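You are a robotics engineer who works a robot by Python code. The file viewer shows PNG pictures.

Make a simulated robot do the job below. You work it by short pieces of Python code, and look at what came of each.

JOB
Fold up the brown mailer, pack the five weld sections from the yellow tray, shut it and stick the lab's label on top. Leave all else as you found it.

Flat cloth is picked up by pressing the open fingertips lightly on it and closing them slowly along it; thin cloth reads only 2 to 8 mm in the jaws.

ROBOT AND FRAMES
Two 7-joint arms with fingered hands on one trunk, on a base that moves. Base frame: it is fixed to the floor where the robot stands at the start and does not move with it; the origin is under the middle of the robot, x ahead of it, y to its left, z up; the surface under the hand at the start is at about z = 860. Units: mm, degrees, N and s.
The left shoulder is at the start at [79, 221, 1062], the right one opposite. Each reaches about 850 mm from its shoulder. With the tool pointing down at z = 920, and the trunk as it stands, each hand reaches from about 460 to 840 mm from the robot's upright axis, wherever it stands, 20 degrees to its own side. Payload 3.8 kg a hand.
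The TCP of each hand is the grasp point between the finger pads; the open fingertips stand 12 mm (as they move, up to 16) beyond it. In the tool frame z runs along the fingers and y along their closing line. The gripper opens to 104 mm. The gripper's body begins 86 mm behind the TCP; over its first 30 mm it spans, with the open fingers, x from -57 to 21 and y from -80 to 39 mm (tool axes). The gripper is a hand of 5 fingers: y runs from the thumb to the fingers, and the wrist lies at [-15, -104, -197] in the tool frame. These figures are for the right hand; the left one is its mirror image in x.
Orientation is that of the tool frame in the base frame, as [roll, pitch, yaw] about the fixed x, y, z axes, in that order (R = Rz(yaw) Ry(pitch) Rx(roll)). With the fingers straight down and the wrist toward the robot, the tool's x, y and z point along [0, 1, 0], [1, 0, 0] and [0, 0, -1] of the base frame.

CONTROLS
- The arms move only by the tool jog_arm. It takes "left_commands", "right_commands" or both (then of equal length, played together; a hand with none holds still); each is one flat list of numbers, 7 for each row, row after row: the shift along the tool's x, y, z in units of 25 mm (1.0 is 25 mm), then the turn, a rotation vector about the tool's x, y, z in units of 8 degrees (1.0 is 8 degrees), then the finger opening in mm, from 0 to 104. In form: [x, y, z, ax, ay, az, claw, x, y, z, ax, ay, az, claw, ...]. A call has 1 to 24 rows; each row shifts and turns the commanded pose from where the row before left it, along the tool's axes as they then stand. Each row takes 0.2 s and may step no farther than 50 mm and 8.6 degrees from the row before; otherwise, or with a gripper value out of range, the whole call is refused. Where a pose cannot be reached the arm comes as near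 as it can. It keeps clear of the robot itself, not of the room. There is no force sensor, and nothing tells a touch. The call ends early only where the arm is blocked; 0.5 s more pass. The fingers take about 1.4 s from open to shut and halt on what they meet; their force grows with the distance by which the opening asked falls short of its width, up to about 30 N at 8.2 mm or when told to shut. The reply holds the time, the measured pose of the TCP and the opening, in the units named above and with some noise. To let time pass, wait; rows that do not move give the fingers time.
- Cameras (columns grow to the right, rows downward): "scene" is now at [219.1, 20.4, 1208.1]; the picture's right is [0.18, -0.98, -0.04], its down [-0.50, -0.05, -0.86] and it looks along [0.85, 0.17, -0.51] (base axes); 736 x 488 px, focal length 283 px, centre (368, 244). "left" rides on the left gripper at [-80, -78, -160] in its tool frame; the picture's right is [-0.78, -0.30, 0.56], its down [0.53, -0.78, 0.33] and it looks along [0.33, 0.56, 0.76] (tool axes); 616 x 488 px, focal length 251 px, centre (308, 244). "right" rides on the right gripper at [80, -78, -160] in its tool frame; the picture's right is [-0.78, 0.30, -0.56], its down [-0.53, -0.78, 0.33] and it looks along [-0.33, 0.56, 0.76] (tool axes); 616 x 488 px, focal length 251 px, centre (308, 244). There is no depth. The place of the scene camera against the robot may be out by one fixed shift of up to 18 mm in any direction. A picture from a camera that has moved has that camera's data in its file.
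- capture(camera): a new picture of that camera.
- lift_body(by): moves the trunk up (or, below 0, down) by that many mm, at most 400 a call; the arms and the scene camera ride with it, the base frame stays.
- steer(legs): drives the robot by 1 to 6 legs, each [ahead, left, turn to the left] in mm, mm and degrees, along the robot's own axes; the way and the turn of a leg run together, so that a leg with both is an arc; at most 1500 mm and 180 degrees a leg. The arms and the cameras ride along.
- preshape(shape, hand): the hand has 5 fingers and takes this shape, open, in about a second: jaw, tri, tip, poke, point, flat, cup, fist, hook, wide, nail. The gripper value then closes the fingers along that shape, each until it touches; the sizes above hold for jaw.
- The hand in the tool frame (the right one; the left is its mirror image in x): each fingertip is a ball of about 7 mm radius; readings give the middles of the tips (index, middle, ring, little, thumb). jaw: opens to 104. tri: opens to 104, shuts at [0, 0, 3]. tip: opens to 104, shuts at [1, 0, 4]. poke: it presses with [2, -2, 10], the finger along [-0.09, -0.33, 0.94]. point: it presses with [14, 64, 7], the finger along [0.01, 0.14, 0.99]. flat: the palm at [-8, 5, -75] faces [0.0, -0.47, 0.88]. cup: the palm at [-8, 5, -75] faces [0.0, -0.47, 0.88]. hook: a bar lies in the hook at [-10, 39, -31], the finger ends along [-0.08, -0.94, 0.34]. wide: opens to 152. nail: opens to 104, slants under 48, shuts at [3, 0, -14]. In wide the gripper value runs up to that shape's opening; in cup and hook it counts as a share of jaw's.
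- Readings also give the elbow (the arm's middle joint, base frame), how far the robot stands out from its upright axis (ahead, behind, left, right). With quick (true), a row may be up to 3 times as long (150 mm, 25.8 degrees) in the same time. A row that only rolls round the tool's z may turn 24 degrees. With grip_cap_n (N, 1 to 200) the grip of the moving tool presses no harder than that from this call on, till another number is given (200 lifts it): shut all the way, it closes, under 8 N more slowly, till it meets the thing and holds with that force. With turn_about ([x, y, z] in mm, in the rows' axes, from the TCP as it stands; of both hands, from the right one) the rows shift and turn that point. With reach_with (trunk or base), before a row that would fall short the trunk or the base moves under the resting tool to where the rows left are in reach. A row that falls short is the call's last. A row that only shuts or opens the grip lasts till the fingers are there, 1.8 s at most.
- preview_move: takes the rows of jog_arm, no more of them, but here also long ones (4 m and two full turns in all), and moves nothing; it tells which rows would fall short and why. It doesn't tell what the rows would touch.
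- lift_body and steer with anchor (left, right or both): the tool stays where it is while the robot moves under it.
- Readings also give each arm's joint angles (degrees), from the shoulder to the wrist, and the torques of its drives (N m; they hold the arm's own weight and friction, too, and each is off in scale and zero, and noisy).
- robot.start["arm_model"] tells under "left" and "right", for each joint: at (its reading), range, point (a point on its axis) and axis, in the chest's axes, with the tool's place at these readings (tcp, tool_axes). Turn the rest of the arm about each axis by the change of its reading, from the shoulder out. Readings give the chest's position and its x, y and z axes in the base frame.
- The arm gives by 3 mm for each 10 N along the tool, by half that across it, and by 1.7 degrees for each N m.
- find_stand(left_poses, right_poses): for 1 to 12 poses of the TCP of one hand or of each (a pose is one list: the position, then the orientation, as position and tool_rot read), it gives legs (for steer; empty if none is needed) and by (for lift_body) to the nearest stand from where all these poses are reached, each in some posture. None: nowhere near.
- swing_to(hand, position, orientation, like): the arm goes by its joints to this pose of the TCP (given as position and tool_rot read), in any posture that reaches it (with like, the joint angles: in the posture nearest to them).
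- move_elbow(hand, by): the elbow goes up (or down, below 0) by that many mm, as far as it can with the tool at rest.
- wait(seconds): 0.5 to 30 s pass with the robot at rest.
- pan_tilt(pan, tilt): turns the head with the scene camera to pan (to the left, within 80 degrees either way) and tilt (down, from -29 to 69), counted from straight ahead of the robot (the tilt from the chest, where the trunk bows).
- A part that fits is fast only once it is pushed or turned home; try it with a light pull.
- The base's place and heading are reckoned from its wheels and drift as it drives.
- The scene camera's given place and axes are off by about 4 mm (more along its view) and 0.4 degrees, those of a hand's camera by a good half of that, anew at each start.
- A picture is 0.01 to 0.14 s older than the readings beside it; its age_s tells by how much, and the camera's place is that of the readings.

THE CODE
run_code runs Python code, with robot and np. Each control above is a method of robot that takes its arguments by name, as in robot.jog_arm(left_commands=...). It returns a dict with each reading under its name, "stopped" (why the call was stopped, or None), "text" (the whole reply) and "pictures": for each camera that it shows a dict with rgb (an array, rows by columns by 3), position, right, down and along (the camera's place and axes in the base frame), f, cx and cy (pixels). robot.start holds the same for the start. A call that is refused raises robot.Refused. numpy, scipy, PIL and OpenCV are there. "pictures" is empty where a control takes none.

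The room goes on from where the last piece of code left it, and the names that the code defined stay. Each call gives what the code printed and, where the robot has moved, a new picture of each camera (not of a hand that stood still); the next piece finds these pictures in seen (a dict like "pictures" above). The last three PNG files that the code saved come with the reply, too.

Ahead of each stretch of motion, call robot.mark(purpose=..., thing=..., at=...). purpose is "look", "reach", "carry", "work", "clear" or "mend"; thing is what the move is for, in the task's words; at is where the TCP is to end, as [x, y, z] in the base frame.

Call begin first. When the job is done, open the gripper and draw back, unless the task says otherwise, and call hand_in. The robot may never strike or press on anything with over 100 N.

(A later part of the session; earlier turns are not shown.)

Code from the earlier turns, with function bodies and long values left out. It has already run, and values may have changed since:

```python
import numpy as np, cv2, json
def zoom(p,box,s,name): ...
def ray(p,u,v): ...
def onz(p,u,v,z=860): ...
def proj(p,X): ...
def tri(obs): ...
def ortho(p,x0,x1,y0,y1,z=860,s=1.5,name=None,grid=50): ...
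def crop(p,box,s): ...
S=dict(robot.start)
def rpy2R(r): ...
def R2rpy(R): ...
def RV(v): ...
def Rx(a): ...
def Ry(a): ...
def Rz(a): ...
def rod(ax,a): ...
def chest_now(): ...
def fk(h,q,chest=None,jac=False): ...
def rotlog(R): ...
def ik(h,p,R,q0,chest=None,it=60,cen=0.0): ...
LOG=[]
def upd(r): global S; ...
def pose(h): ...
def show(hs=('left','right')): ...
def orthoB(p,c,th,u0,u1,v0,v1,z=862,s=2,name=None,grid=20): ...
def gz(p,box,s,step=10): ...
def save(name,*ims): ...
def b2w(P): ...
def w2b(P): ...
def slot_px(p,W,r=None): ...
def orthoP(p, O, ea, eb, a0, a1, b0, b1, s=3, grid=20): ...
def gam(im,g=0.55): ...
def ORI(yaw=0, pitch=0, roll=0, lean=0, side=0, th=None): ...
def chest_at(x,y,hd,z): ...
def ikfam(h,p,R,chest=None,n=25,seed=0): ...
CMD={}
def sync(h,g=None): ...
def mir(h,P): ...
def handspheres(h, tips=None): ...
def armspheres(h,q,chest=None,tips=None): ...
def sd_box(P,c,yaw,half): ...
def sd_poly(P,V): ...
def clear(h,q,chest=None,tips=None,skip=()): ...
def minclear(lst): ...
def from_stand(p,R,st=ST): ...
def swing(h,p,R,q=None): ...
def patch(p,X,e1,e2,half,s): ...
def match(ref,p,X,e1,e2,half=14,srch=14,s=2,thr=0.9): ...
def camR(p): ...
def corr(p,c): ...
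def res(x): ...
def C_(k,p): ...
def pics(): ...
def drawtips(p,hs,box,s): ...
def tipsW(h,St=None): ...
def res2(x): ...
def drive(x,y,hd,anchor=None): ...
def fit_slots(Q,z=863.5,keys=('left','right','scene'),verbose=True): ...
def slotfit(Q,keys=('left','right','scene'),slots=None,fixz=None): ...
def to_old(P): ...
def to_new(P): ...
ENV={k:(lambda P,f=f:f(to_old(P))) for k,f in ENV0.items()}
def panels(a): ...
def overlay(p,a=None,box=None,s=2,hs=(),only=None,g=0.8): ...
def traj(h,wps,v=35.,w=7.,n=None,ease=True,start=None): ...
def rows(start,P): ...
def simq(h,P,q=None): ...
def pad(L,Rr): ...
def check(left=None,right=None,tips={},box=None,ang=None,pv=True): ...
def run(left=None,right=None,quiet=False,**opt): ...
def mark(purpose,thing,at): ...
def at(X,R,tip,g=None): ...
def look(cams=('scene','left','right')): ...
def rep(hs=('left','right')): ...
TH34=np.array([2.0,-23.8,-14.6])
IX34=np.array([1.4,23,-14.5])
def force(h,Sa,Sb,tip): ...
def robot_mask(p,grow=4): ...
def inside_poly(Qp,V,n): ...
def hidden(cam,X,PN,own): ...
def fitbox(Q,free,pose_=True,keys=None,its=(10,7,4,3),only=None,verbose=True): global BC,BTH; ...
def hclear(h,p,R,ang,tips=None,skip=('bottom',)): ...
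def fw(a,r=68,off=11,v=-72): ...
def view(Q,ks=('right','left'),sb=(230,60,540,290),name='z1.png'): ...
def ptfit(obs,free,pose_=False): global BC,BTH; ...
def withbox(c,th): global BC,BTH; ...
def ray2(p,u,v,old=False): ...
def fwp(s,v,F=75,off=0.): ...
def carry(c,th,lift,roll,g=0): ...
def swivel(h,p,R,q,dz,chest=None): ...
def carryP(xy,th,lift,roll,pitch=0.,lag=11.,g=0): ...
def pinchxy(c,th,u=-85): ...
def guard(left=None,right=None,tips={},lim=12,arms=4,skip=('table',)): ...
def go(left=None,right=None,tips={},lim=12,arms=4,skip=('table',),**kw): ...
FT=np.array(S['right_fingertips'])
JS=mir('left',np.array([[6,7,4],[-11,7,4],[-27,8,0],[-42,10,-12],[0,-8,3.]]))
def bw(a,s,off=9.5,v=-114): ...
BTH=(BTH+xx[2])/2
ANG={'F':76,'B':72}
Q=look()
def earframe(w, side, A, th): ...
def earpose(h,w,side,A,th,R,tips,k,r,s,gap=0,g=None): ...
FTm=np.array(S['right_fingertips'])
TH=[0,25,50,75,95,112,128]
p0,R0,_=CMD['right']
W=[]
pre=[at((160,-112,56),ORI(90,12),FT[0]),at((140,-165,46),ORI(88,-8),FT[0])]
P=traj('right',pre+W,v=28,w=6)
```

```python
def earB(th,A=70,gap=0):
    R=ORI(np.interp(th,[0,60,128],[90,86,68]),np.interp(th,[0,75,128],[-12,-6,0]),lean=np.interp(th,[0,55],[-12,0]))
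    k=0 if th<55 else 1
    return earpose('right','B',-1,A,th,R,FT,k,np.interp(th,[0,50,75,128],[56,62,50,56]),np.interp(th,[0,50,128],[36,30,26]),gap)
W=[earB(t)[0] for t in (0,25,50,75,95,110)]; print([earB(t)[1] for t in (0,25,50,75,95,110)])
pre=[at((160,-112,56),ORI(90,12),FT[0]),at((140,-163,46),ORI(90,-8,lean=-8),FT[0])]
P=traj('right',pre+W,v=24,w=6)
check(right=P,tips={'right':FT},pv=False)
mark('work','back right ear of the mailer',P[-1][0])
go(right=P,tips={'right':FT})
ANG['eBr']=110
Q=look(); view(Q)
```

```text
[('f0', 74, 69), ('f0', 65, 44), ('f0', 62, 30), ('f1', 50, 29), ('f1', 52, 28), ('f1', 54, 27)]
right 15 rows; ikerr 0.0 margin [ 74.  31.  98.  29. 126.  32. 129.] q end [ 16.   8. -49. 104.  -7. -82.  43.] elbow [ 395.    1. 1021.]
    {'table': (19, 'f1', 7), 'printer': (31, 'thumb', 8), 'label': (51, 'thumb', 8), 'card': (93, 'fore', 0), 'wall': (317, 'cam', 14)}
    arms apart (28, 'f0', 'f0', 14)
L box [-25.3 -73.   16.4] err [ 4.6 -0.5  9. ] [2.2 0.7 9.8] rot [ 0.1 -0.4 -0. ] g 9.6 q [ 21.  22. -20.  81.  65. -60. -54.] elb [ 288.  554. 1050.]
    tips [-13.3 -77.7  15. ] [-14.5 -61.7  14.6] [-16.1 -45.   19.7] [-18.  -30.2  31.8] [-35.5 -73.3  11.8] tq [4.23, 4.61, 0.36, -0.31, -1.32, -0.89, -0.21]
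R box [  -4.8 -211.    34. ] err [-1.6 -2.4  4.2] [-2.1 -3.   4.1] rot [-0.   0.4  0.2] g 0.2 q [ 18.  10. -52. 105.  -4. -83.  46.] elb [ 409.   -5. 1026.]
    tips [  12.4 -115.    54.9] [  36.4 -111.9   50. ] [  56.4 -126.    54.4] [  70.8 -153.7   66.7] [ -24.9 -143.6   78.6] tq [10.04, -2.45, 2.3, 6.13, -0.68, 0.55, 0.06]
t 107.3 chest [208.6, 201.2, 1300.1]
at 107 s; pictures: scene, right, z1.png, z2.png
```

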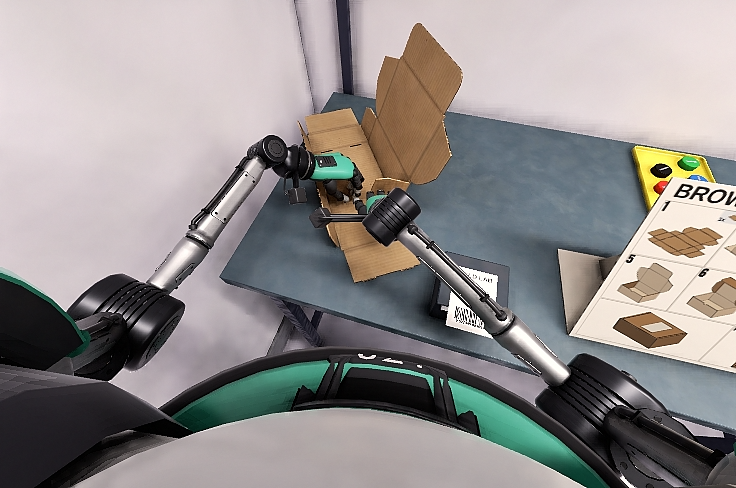

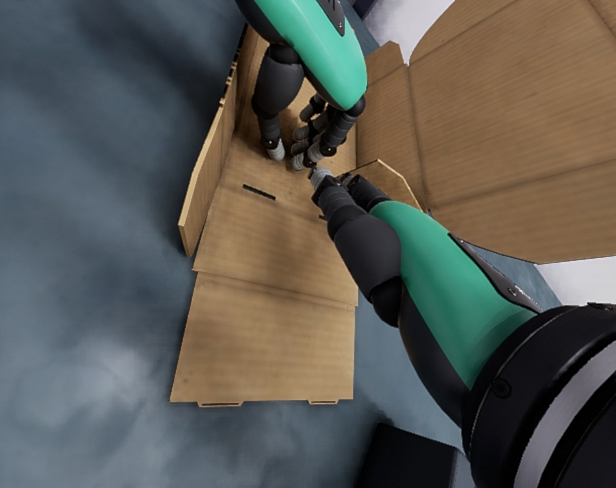

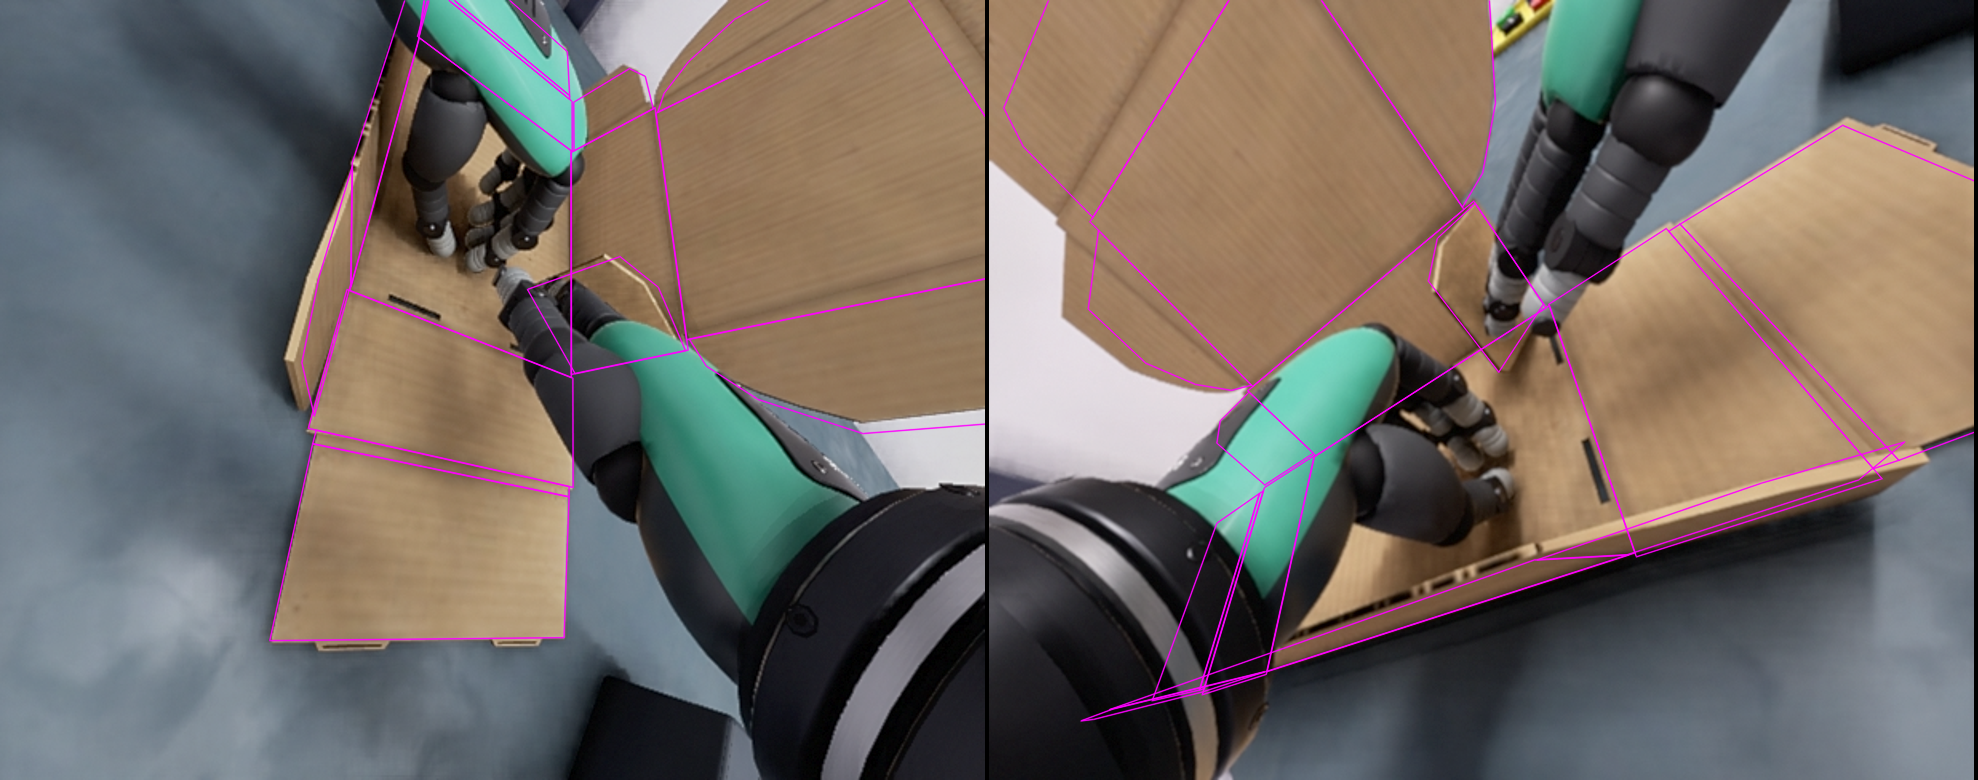

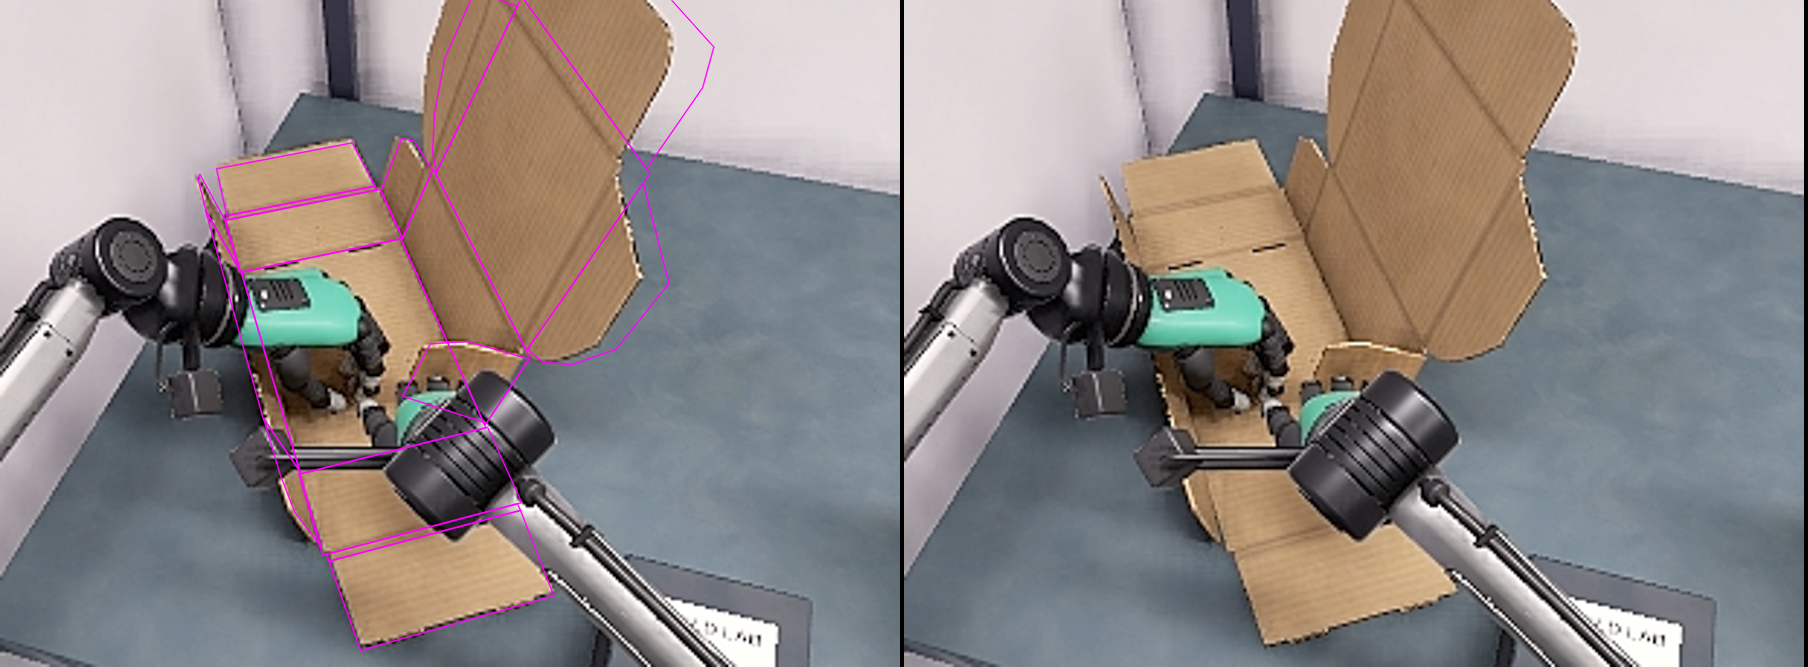

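```python
ANG['L']=6
fitbox(Q,['F','B','L','eBr','eFr','K'])
view(Q)
```

```text
fit [779.3 470.7] -50.89 {'F': 76.3, 'B': 71.1, 'L': 0.3, 'eBr': 108.5, 'eFr': -4.7, 'K': 2.7} n {'scene': 232, 'left': 87, 'right': 131} med 0.74 {'F': 34, 'B': 0, 'L': 0, 'eBr': 36, 'eFr': 33, 'K': 33}
at 107 s; pictures: z1.png, z2.png
```

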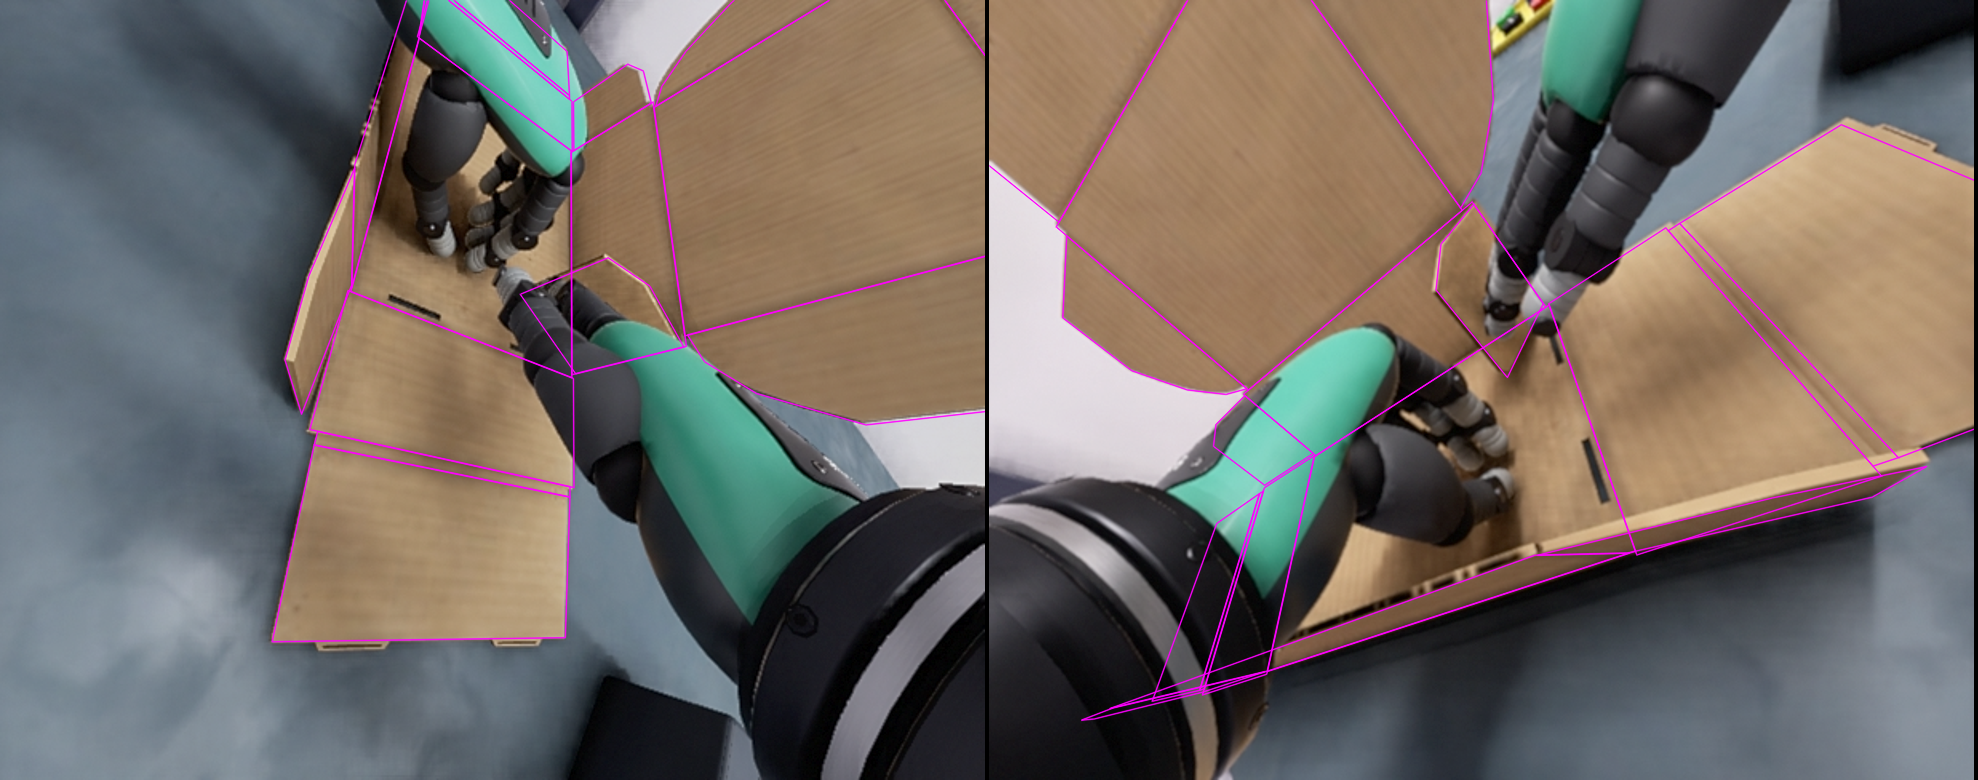

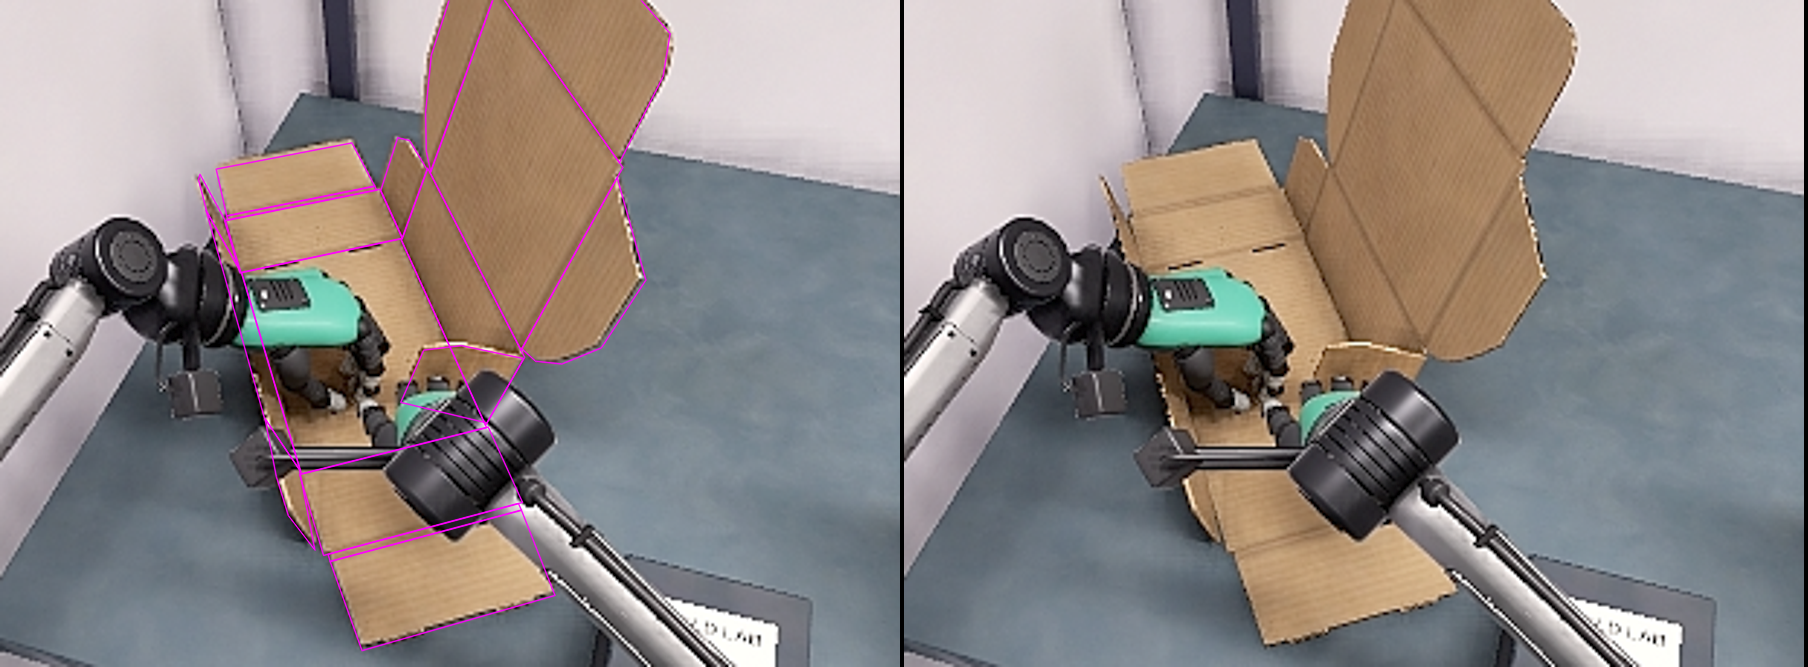

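```python
W=[earB(t,70)[0] for t in (121,132)]
W=[(p+Rz(BTH)@np.array([1.5,1,-2]),R,g) for p,R,g in W]
P=traj('right',W,v=10,w=3)
check(right=P,tips={'right':FT},pv=False)
mark('work','back right ear of the mailer',P[-1][0])
Sa=dict(S)
go(right=P,tips={'right':FT})
ANG['eBr']=128
Q=look(); fitbox(Q,['F','B','L','eBr','eFr','K']); view(Q,sb=None)
print(type(LOG),len(LOG))
seenT=set()
for l in LOG:
    try:
        T=np.array(l['right_fingertips']); key=tuple((T/6).round().ravel())
        if key not in seenT: seenT.add(key); print(l['t'],l['right_grip_width'],T.round().tolist())
    except Exception as e: pass
```

```text
right 4 rows; ikerr 0.0 margin [ 85.  29.  95.  41. 155.  33. 122.] q end [ 20.   6. -52.  98.  -9. -80.  50.] elbow [ 412.   14. 1028.]
    {'table': (34, 'f1', 3), 'printer': (79, 'fore', 2), 'label': (65, 'fore', 3), 'card': (166, 'upper', 0), 'wall': (296, 'cam', 3)}
    arms apart (14, 'f0', 'f0', 3)
L box [-25.8 -72.7  16.4] err [ 4.5 -0.5  9. ] [2.1 0.7 9.7] rot [ 0.1 -0.4 -0. ] g 9.3 q [ 21.  22. -20.  81.  65. -60. -54.] elb [ 288.  554. 1050.]
    tips [-13.9 -77.5  15. ] [-15.  -61.4  14.6] [-16.6 -44.7  19.6] [-18.4 -30.   31.8] [-36.1 -73.5  10.5] tq [4.29, 4.59, 0.39, -0.81, -1.41, -0.74, -0.21]
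R box [  -4.8 -184.1   24.9] err [-1.  -1.9  3.8] [-1.4 -1.8  4. ] rot [-0.1  0.5  0.5] g 95.8 q [ 20.   7. -52.  99.  -9. -80.  50.] elb [ 411.   14. 1027.]
    tips [ 19.5 -90.5  49. ] [ 44.3 -90.8  42.3] [  62.5 -104.9   48.7] [  74.6 -133.9   60.1] [ -20.2 -116.8   71.5] tq [9.91, -2.46, 2.42, 6.39, -0.63, 0.59, 0.11]
t 108.8 chest [208.5, 201.5, 1300.1]
fit [779.  470.2] -50.89 {'F': 76.2, 'B': 65.2, 'L': -0.5, 'eBr': 137.8, 'eFr': -4.5, 'K': 5.2} n {'scene': 248, 'left': 82, 'right': 111} med 0.73 {'F': 26, 'B': 0, 'L': 0, 'eBr': 21, 'eFr': 37, 'K': 40}
<class 'list'> 43
3.2 103.7 [[6.0, 58.0, 4.0], [-11.0, 60.0, 4.0], [-28.0, 58.0, -1.0], [-43.0, 57.0, -19.0], [-0.0, -60.0, 2.0]]
14.7 101.5 [[-0.0, 56.0, 3.0], [-9.0, -3.0, -43.0], [-25.0, -7.0, -53.0], [-36.0, -9.0, -57.0], [-0.0, -60.0, 2.0]]
17.1 33.8 [[2.0, 22.0, -15.0], [-9.0, -4.0, -48.0], [-24.0, -7.0, -56.0], [-36.0, -8.0, -62.0], [3.0, -23.0, -15.0]]
18.8 34.1 [[1.0, 24.0, -14.0], [-8.0, -4.0, -47.0], [-24.0, -7.0, -55.0], [-38.0, -8.0, -62.0], [1.0, -25.0, -15.0]]
24.0 34.2 [[1.0, 24.0, -14.0], [-8.0, -4.0, -47.0], [-24.0, -7.0, -55.0], [-38.0, -8.0, -62.0], [2.0, -24.0, -16.0]]
53.1 36.2 [[1.0, 24.0, -14.0], [-8.0, -4.0, -47.0], [-24.0, -7.0, -55.0], [-38.0, -8.0, -62.0], [2.0, -28.0, -16.0]]
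58.7 100.1 [[-0.0, 57.0, 2.0], [-8.0, -4.0, -47.0], [-24.0, -7.0, -55.0], [-38.0, -8.0, -62.0], [0.0, -60.0, 2.0]]
59.6 0.2 [[12.0, 92.0, -20.0], [-11.0, 99.0, -13.0], [-32.0, 89.0, -15.0], [-56.0, 67.0, -28.0], [47.0, 52.0, -45.0]]
61.7 0.2 [[11.0, 93.0, -20.0], [-10.0, 106.0, -19.0], [-33.0, 97.0, -24.0], [-55.0, 76.0, -36.0], [39.0, 56.0, -48.0]]
63.5 0.2 [[11.0, 93.0, -21.0], [-10.0, 106.0, -19.0], [-33.0, 97.0, -24.0], [-55.0, 76.0, -36.0], [39.0, 56.0, -48.0]]
70.1 0.2 [[10.0, 92.0, -20.0], [-10.0, 106.0, -19.0], [-33.0, 97.0, -24.0], [-55.0, 76.0, -36.0], [39.0, 56.0, -48.0]]
80.6 0.2 [[12.0, 93.0, -21.0], [-11.0, 106.0, -20.0], [-33.0, 98.0, -24.0], [-55.0, 76.0, -36.0], [39.0, 56.0, -48.0]]
82.9 0.2 [[12.0, 93.0, -21.0], [-11.0, 106.0, -20.0], [-33.0, 98.0, -24.0], [-55.0, 76.0, -36.0], [40.0, 58.0, -48.0]]
84.8 0.2 [[11.0, 94.0, -21.0], [-11.0, 106.0, -20.0], [-33.0, 98.0, -24.0], [-55.0, 76.0, -36.0], [41.0, 57.0, -48.0]]
85.9 0.2 [[11.0, 94.0, -21.0], [-11.0, 106.0, -20.0], [-33.0, 98.0, -24.0], [-55.0, 76.0, -36.0], [37.0, 58.0, -47.0]]
100.9 0.2 [[11.0, 92.0, -20.0], [-11.0, 106.0, -20.0], [-33.0, 98.0, -24.0], [-55.0, 76.0, -36.0], [33.0, 60.0, -47.0]]
108.8 95.8 [[12.0, 96.0, -24.0], [-11.0, 105.0, -18.0], [-33.0, 98.0, -24.0], [-55.0, 76.0, -36.0], [39.0, 57.0, -47.0]]
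at 109 s; pictures: scene, right, z1.png
```

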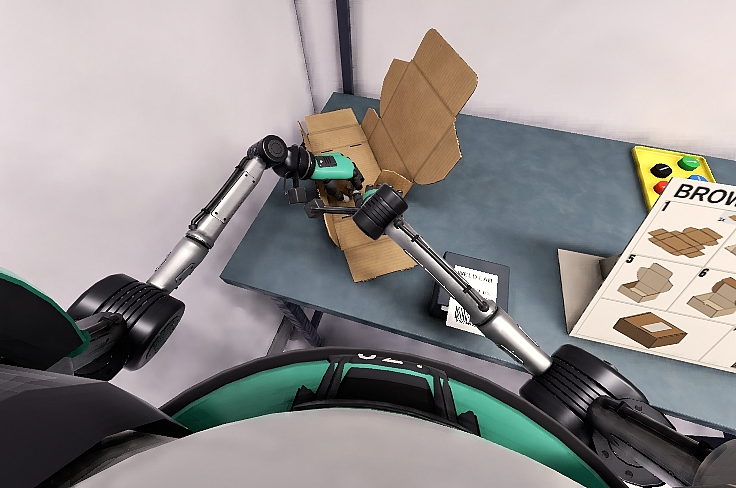

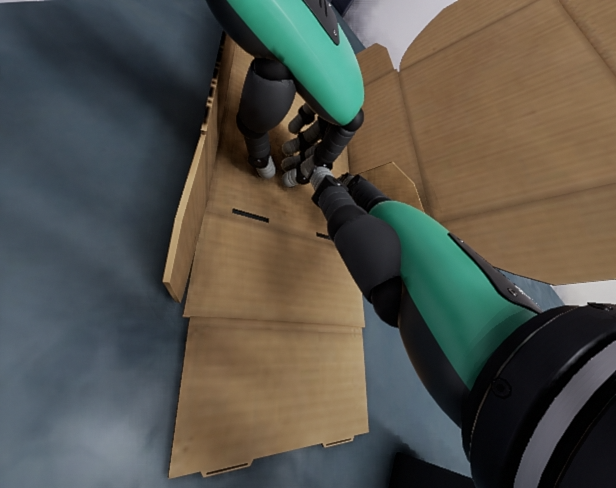

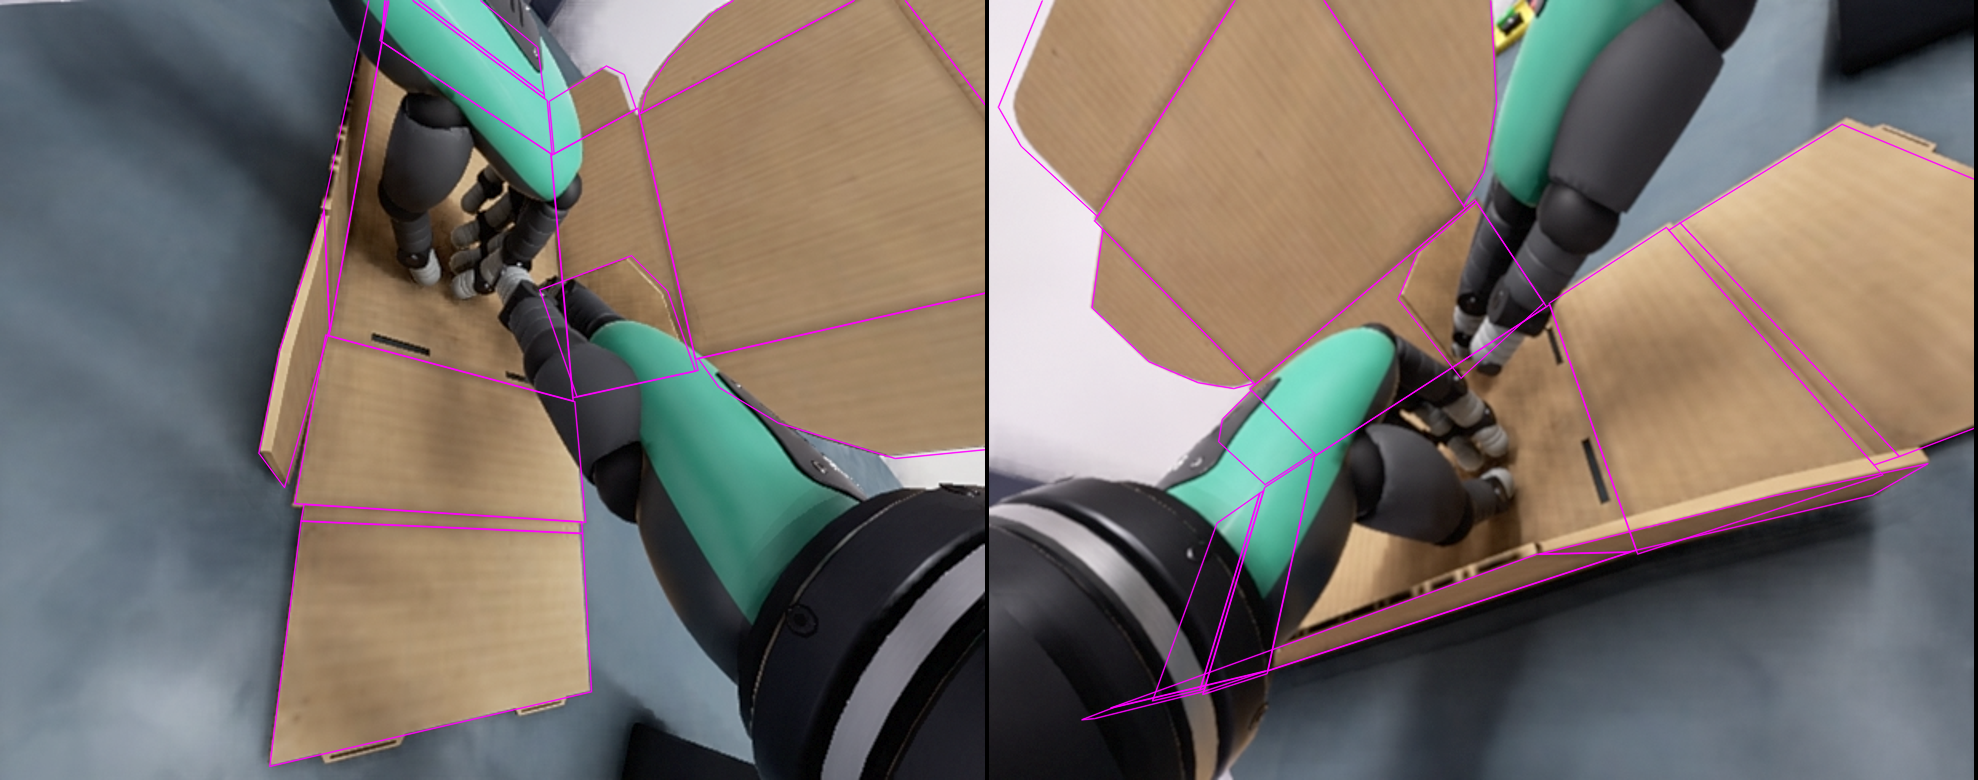

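```python
def JT(h,g):
    T=np.array([[6,7+g/2,4],[-11,7+g/2,4],[-27.5,8+g/2,0],[-42.5,10+g*.45,-12-g*.067],[0,-8-g/2,3-g/104]],float); return mir(h,T)
print(JT('left',9.5),S['left_fingertips'])
def earF(th,A=76,gap=0):
    R=ORI(np.interp(th,[0,60,130],[72,80,104]),np.interp(th,[0,130],[-12,-14]),lean=np.interp(th,[0,130],[14,20]))
    return earpose('right','F',-1,A,th,R,FT,1,np.interp(th,[0,50,90,130],[56,58,58,56]),np.interp(th,[0,50,128],[26,26,26]),gap)
A2=dict(ANG,B=68,eBr=73,eFr=0,K=0)
for th in (0,25,50,75,95,112,130):
    w,info=earF(th); print(th,info,w2b(w[0]+w[1]@FT[1]),hclear('right',w[0],w[1],dict(A2,eFr=th),FT,skip=()))
pL,RL,_=CMD['left']; print(w2b(pL))
RL2=ORI(5,1); TL=JT('left',40)
LW=[(pL+[0,0,24],RL,None),(b2w([-26,15,30]),RL2,40),(b2w([-26,24,18]),RL2,40),(b2w([-28,24,5]),RL2,40)]
PL=traj('left',LW,v=28)
RW=[earB(110,68)[0],at((20,-160,52),ORI(78,-6),FT[1]),at((-50,-212,48),ORI(76,-10,lean=8),FT[1]),at((-108,-212,38),ORI(72,-12,lean=14),FT[1]),earF(0,gap=10)[0]]
PR=traj('right',RW,v=30,w=6)
check(left=PL,right=PR,tips={'right':FT,'left':TL},box=True,ang=A2,pv=False)
for i,(p,R,g) in enumerate(PR): print(i,w2b(p+R@FT[1]),hclear('right',p,R,A2,FT))
PR2=traj('right',[earF(t)[0] for t in (0,25,50,75,95,112,130)],v=24,w=6,start=PR[-1])
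check(left=PL+[PL[-1]]*30,right=PR+PR2,tips={'right':FT,'left':TL},pv=False)
```

```text
[[ -6.   11.8   4. ]
 [ 11.   11.8   4. ]
 [ 27.5  12.8   0. ]
 [ 42.5  14.3 -12.6]
 [ -0.  -12.8   2.9]] [[-5.9, 10.9, 3.8], [10.2, 11.2, 4.3], [27.0, 12.3, -0.6], [41.9, 14.5, -12.5], [0.2, -11.3, 3.5]]
0 ('f2', 70, 33) [-113.2 -176.    19.9] {'eFr': (2, 'f2')}
25 ('f2', 77, 33) [ -81.3 -180.8   27.8] {'eFr': (2, 'f2'), 'Sr': (19, 'f1')}
50 ('f1', 58, 26) [ -48.  -163.8   36.2] {'eFr': (0, 'f2'), 'Sr': (25, 'f0')}
75 ('f1', 58, 26) [ -33.6 -143.2   39.7] {'eFr': (2, 'f1')}
95 ('f1', 58, 26) [ -29.2 -123.4   40.8] {'eFr': (1, 'f1'), 'eBr': (17, 'f3')}
112 ('f1', 57, 26) [ -31.5 -106.6   40.3] {'eFr': (1, 'f1'), 'eBr': (23, 'f3')}
130 ('f1', 56, 26) [-38.9 -90.5  38.4] {'F': (16, 'thumb'), 'eFr': (1, 'f1')}
[-29.4 -72.2   7. ]
left 11 rows; ikerr 0.0 margin [ 87.  37. 121.  41. 100.  48. 109.] q end [ 47.  14. -26.  43.  61. -64. -63.] elbow [ 397.  537. 1120.]
    {'table': (-5, 'f0', 5), 'printer': (229, 'f0', 0), 'label': (261, 'f0', 0), 'card': (445, 'f0', 0), 'wall': (99, 'upper', 1)}
right 11 rows; ikerr 0.0 margin [ 78.  11.  75.  27. 140.   9. 116.] q end [  16.  -12.  -71.   87.  -23. -101.   56.] elbow [ 357.  104. 1032.]
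    {'table': (9, 'f0', 10), 'printer': (81, 'palm', 2), 'label': (69, 'fore', 0), 'card': (167, 'upper', 0), 'wall': (179, 'cam', 10)}
    arms apart (13, 'upper', 'wrist', 10)
    box left {'bottom': (-7, 'f1', 5), 'F': (12, 'thumb', 0)}
    box right {'eBr': (-7, 'f2', 0), 'eFr': (10, 'f2', 9)}
0 [ 43.4 -98.3  43.7] {'eBr': (-7, 'f2')}
1 [  37.2 -122.3   49. ] {'eBr': (-5, 'f1')}
2 [  28.5 -149.1   52.6] {'eBr': (1, 'f1')}
3 [  11.4 -170.    51.5] {'eBr': (23, 'f1')}
4 [ -10.9 -189.2   50.4] {}
5 [ -35.5 -205.    49. ] {}
6 [ -58.  -215.1   47.6] {'eFr': (22, 'f0')}
7 [ -86.2 -218.4   43.8] {'eFr': (16, 'f1')}
8 [-108.8 -211.4   37.7] {'eFr': (18, 'f1')}
9 [-120.6 -190.7   25.5] {'eFr': (10, 'f2')}
10 [-122.9 -176.    17.5] {'eFr': (12, 'f2')}
left 36 rows; ikerr 0.0 margin [ 87.  37. 121.  41. 100.  48. 109.] q end [ 47.  14. -26.  43.  61. -64. -63.] elbow [ 397.  537. 1120.]
    {'table': (-5, 'f0', 5), 'printer': (229, 'f0', 0), 'label': (261, 'f0', 0), 'card': (445, 'f0', 0), 'wall': (99, 'upper', 1)}
right 36 rows; ikerr 0.0 margin [ 78.  11.  75.  27. 140.   9. 116.] q end [ 32.  -0. -58.  90.   3. -96.  15.] elbow [ 454.   63. 1058.]
    {'table': (9, 'f0', 10), 'printer': (76, 'upper', 18), 'label': (65, 'upper', 18), 'card': (165, 'upper', 19), 'wall': (179, 'cam', 10)}
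    arms apart (13, 'upper', 'wrist', 10)
at 109 s; pictures: none, as the robot has not moved
```

```python
def earF(th,A=76,gap=0):
    R=ORI(np.interp(th,[0,50,130],[84,86,106]),np.interp(th,[0,130],[0,-8]),lean=np.interp(th,[0,130],[8,18]))
    return earpose('right','F',-1,A,th,R,FT,1,np.interp(th,[0,50,90,130],[54,54,58,56]),np.interp(th,[0,50,128],[28,27,26]),gap)
for th in (0,25,50,75,95,112,130):
    w,info=earF(th); print(th,info,w2b(w[0]+w[1]@FT[1]),hclear('right',w[0],w[1],dict(A2,eFr=th),FT,skip=()))
RW=[earB(110,68)[0],at((20,-160,52),ORI(78,-4),FT[1]),at((-50,-212,48),ORI(82,0,lean=4),FT[1]),at((-112,-210,40),ORI(84,0,lean=8),FT[1]),earF(0,gap=9)[0]]
PR=traj('right',RW,v=30,w=6)
LW=[(pL+[0,0,24],RL,None),(b2w([-26,5,30]),RL2,40),(b2w([-26,20,18]),RL2,40),(b2w([-28,20,5]),RL2,40)]
PL=traj('left',LW,v=28)
PR2=traj('right',[earF(t)[0] for t in (0,25,50,75,95,112,130)],v=24,w=6,start=PR[-1])
check(left=PL+[PL[-1]]*10,right=PR+PR2,tips={'right':FT,'left':TL},pv=False)
for i,(p,R,g) in enumerate(PR): print(i,w2b(p+R@FT[1]),hclear('right',p,R,A2,FT))
for i,(p,R,g) in enumerate(PL): print(i,w2b(p),g)
```

```text
0 ('f2', 65, 31) [-116.3 -174.    21.2] {'eFr': (2, 'f2'), 'Sr': (24, 'f2')}
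25 ('f2', 73, 31) [ -85.6 -179.3   28.3] {'eFr': (2, 'f2'), 'Sr': (20, 'f1')}
50 ('f2', 78, 32) [ -55.6 -166.6   35.3] {'eFr': (2, 'f2'), 'Sr': (24, 'f0')}
75 ('f1', 57, 27) [ -35.1 -142.8   40.1] {'eFr': (2, 'f1')}
95 ('f1', 58, 26) [ -29.4 -123.4   41.2] {'eFr': (1, 'f1'), 'eBr': (11, 'f3')}
112 ('f1', 57, 26) [ -31.6 -106.6   40.5] {'eFr': (1, 'f1'), 'eBr': (18, 'f3')}
130 ('f1', 56, 26) [-38.9 -90.5  38.4] {'F': (23, 'thumb'), 'eFr': (1, 'f1')}
left 19 rows; ikerr 0.0 margin [ 87.  38. 121.  43. 100.  48. 110.] q end [ 46.  15. -26.  45.  61. -64. -62.] elbow [ 392.  539. 1116.]
    {'table': (-5, 'f0', 5), 'printer': (229, 'f0', 0), 'label': (261, 'f0', 0), 'card': (445, 'f0', 0), 'wall': (99, 'upper', 1)}
right 19 rows; ikerr 0.0 margin [ 73.  24.  75.  24. 139.  26. 123.] q end [ 30.   6. -59.  96.   5. -88.  14.] elbow [ 452.   30. 1050.]
    {'table': (10, 'f0', 9), 'printer': (78, 'palm', 2), 'label': (69, 'fore', 0), 'card': (149, 'upper', 17), 'wall': (248, 'cam', 9)}
    arms apart (18, 'f0', 'f0', 0)
0 [ 43.3 -98.7  44.2] {'eBr': (-7, 'f2')}
1 [  36.7 -124.4   49.2] {'eBr': (-3, 'f1')}
2 [  26.5 -152.4   52.2] {'eBr': (4, 'f1')}
3 [   5.1 -173.9   52.9] {}
4 [ -21.3 -194.7   50.9] {}
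5 [ -47.6 -210.8   48.2] {}
6 [ -79.3 -217.3   44.9] {'eFr': (17, 'f1')}
7 [-111.3 -210.5   40.2] {'eFr': (19, 'f2')}
8 [-123.5 -189.7   27.9] {'eFr': (8, 'f2')}
9 [-125.1 -174.    19. ] {'eFr': (7, 'f3')}
0 [-29.4 -72.2  24.3] 8.0
1 [-29.  -65.9  31. ] 14.66537857131941
2 [-27.6 -36.4  30.8] 25.73030518009458
3 [-26.2  -2.5  30.2] 36.79523178886975
4 [-26.   20.   18.2] 40.0
5 [-28.  20.   5.] 40.0
at 109 s; pictures: none, as the robot has not moved
```

```python
mark('work','back right ear of the mailer',CMD['right'][0])
upd(robot.wait(seconds=2))
PLx=[CMD['left']]*3+PL+[PL[-1]]
mark('reach','front right ear of the mailer',PR[-1][0])
go(left=PLx,right=PR,tips={'right':FT,'left':TL})
ANG.update(B=69,eBr=75,K=1)
Q=look(); fitbox(Q,['F','B','L','eBr','eFr','K']); view(Q)
```

```text
L box [-26.1  21.5  13.1] err [1.6 2.  7.6] [2.1 0.9 8.5] rot [-0.   0.4  0.1] g 40.5 q [ 47.  15. -26.  46.  60. -65. -61.] elb [ 398.  538. 1117.]
    tips [ 1.4 17.9  9.8] [ 0. 35. 10.] [-0.5 51.9 13.7] [-0.1 66.7 25.6] [-53.8  17.9  10.2] tq [9.07, 0.88, 0.39, 1.43, -0.41, 0.4, -0.21]
R box [-144.3 -281.4    2.2] err [-0.9 -2.6  5.5] [-1.  -3.7  4.6] rot [-0.3  0.2  0.4] g 95.8 q [ 13.   2. -72. 102. -22. -86.  50.] elb [ 363.   29. 1014.]
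    tips [-150.1 -184.7   25.7] [-127.7 -176.8   23.3] [-105.2 -186.7   31.8] [ -87.4 -211.4   46. ] [-183.9 -221.    43.5] tq [5.37, -5.01, 1.0, 6.64, -0.84, 0.42, 0.19]
t 113.6 chest [207.8, 200.6, 1298.6]
fit [780.4 471.4] -50.95 {'F': 77.1, 'B': 58.0, 'L': -0.7, 'eBr': 69.9, 'eFr': -4.2, 'K': 5.3} n {'scene': 249, 'left': 75, 'right': 97} med 0.41 {'F': 43, 'B': 0, 'L': 0, 'eBr': 24, 'eFr': 12, 'K': 50}
at 114 s; pictures: scene, right, left, z1.png, z2.png
```

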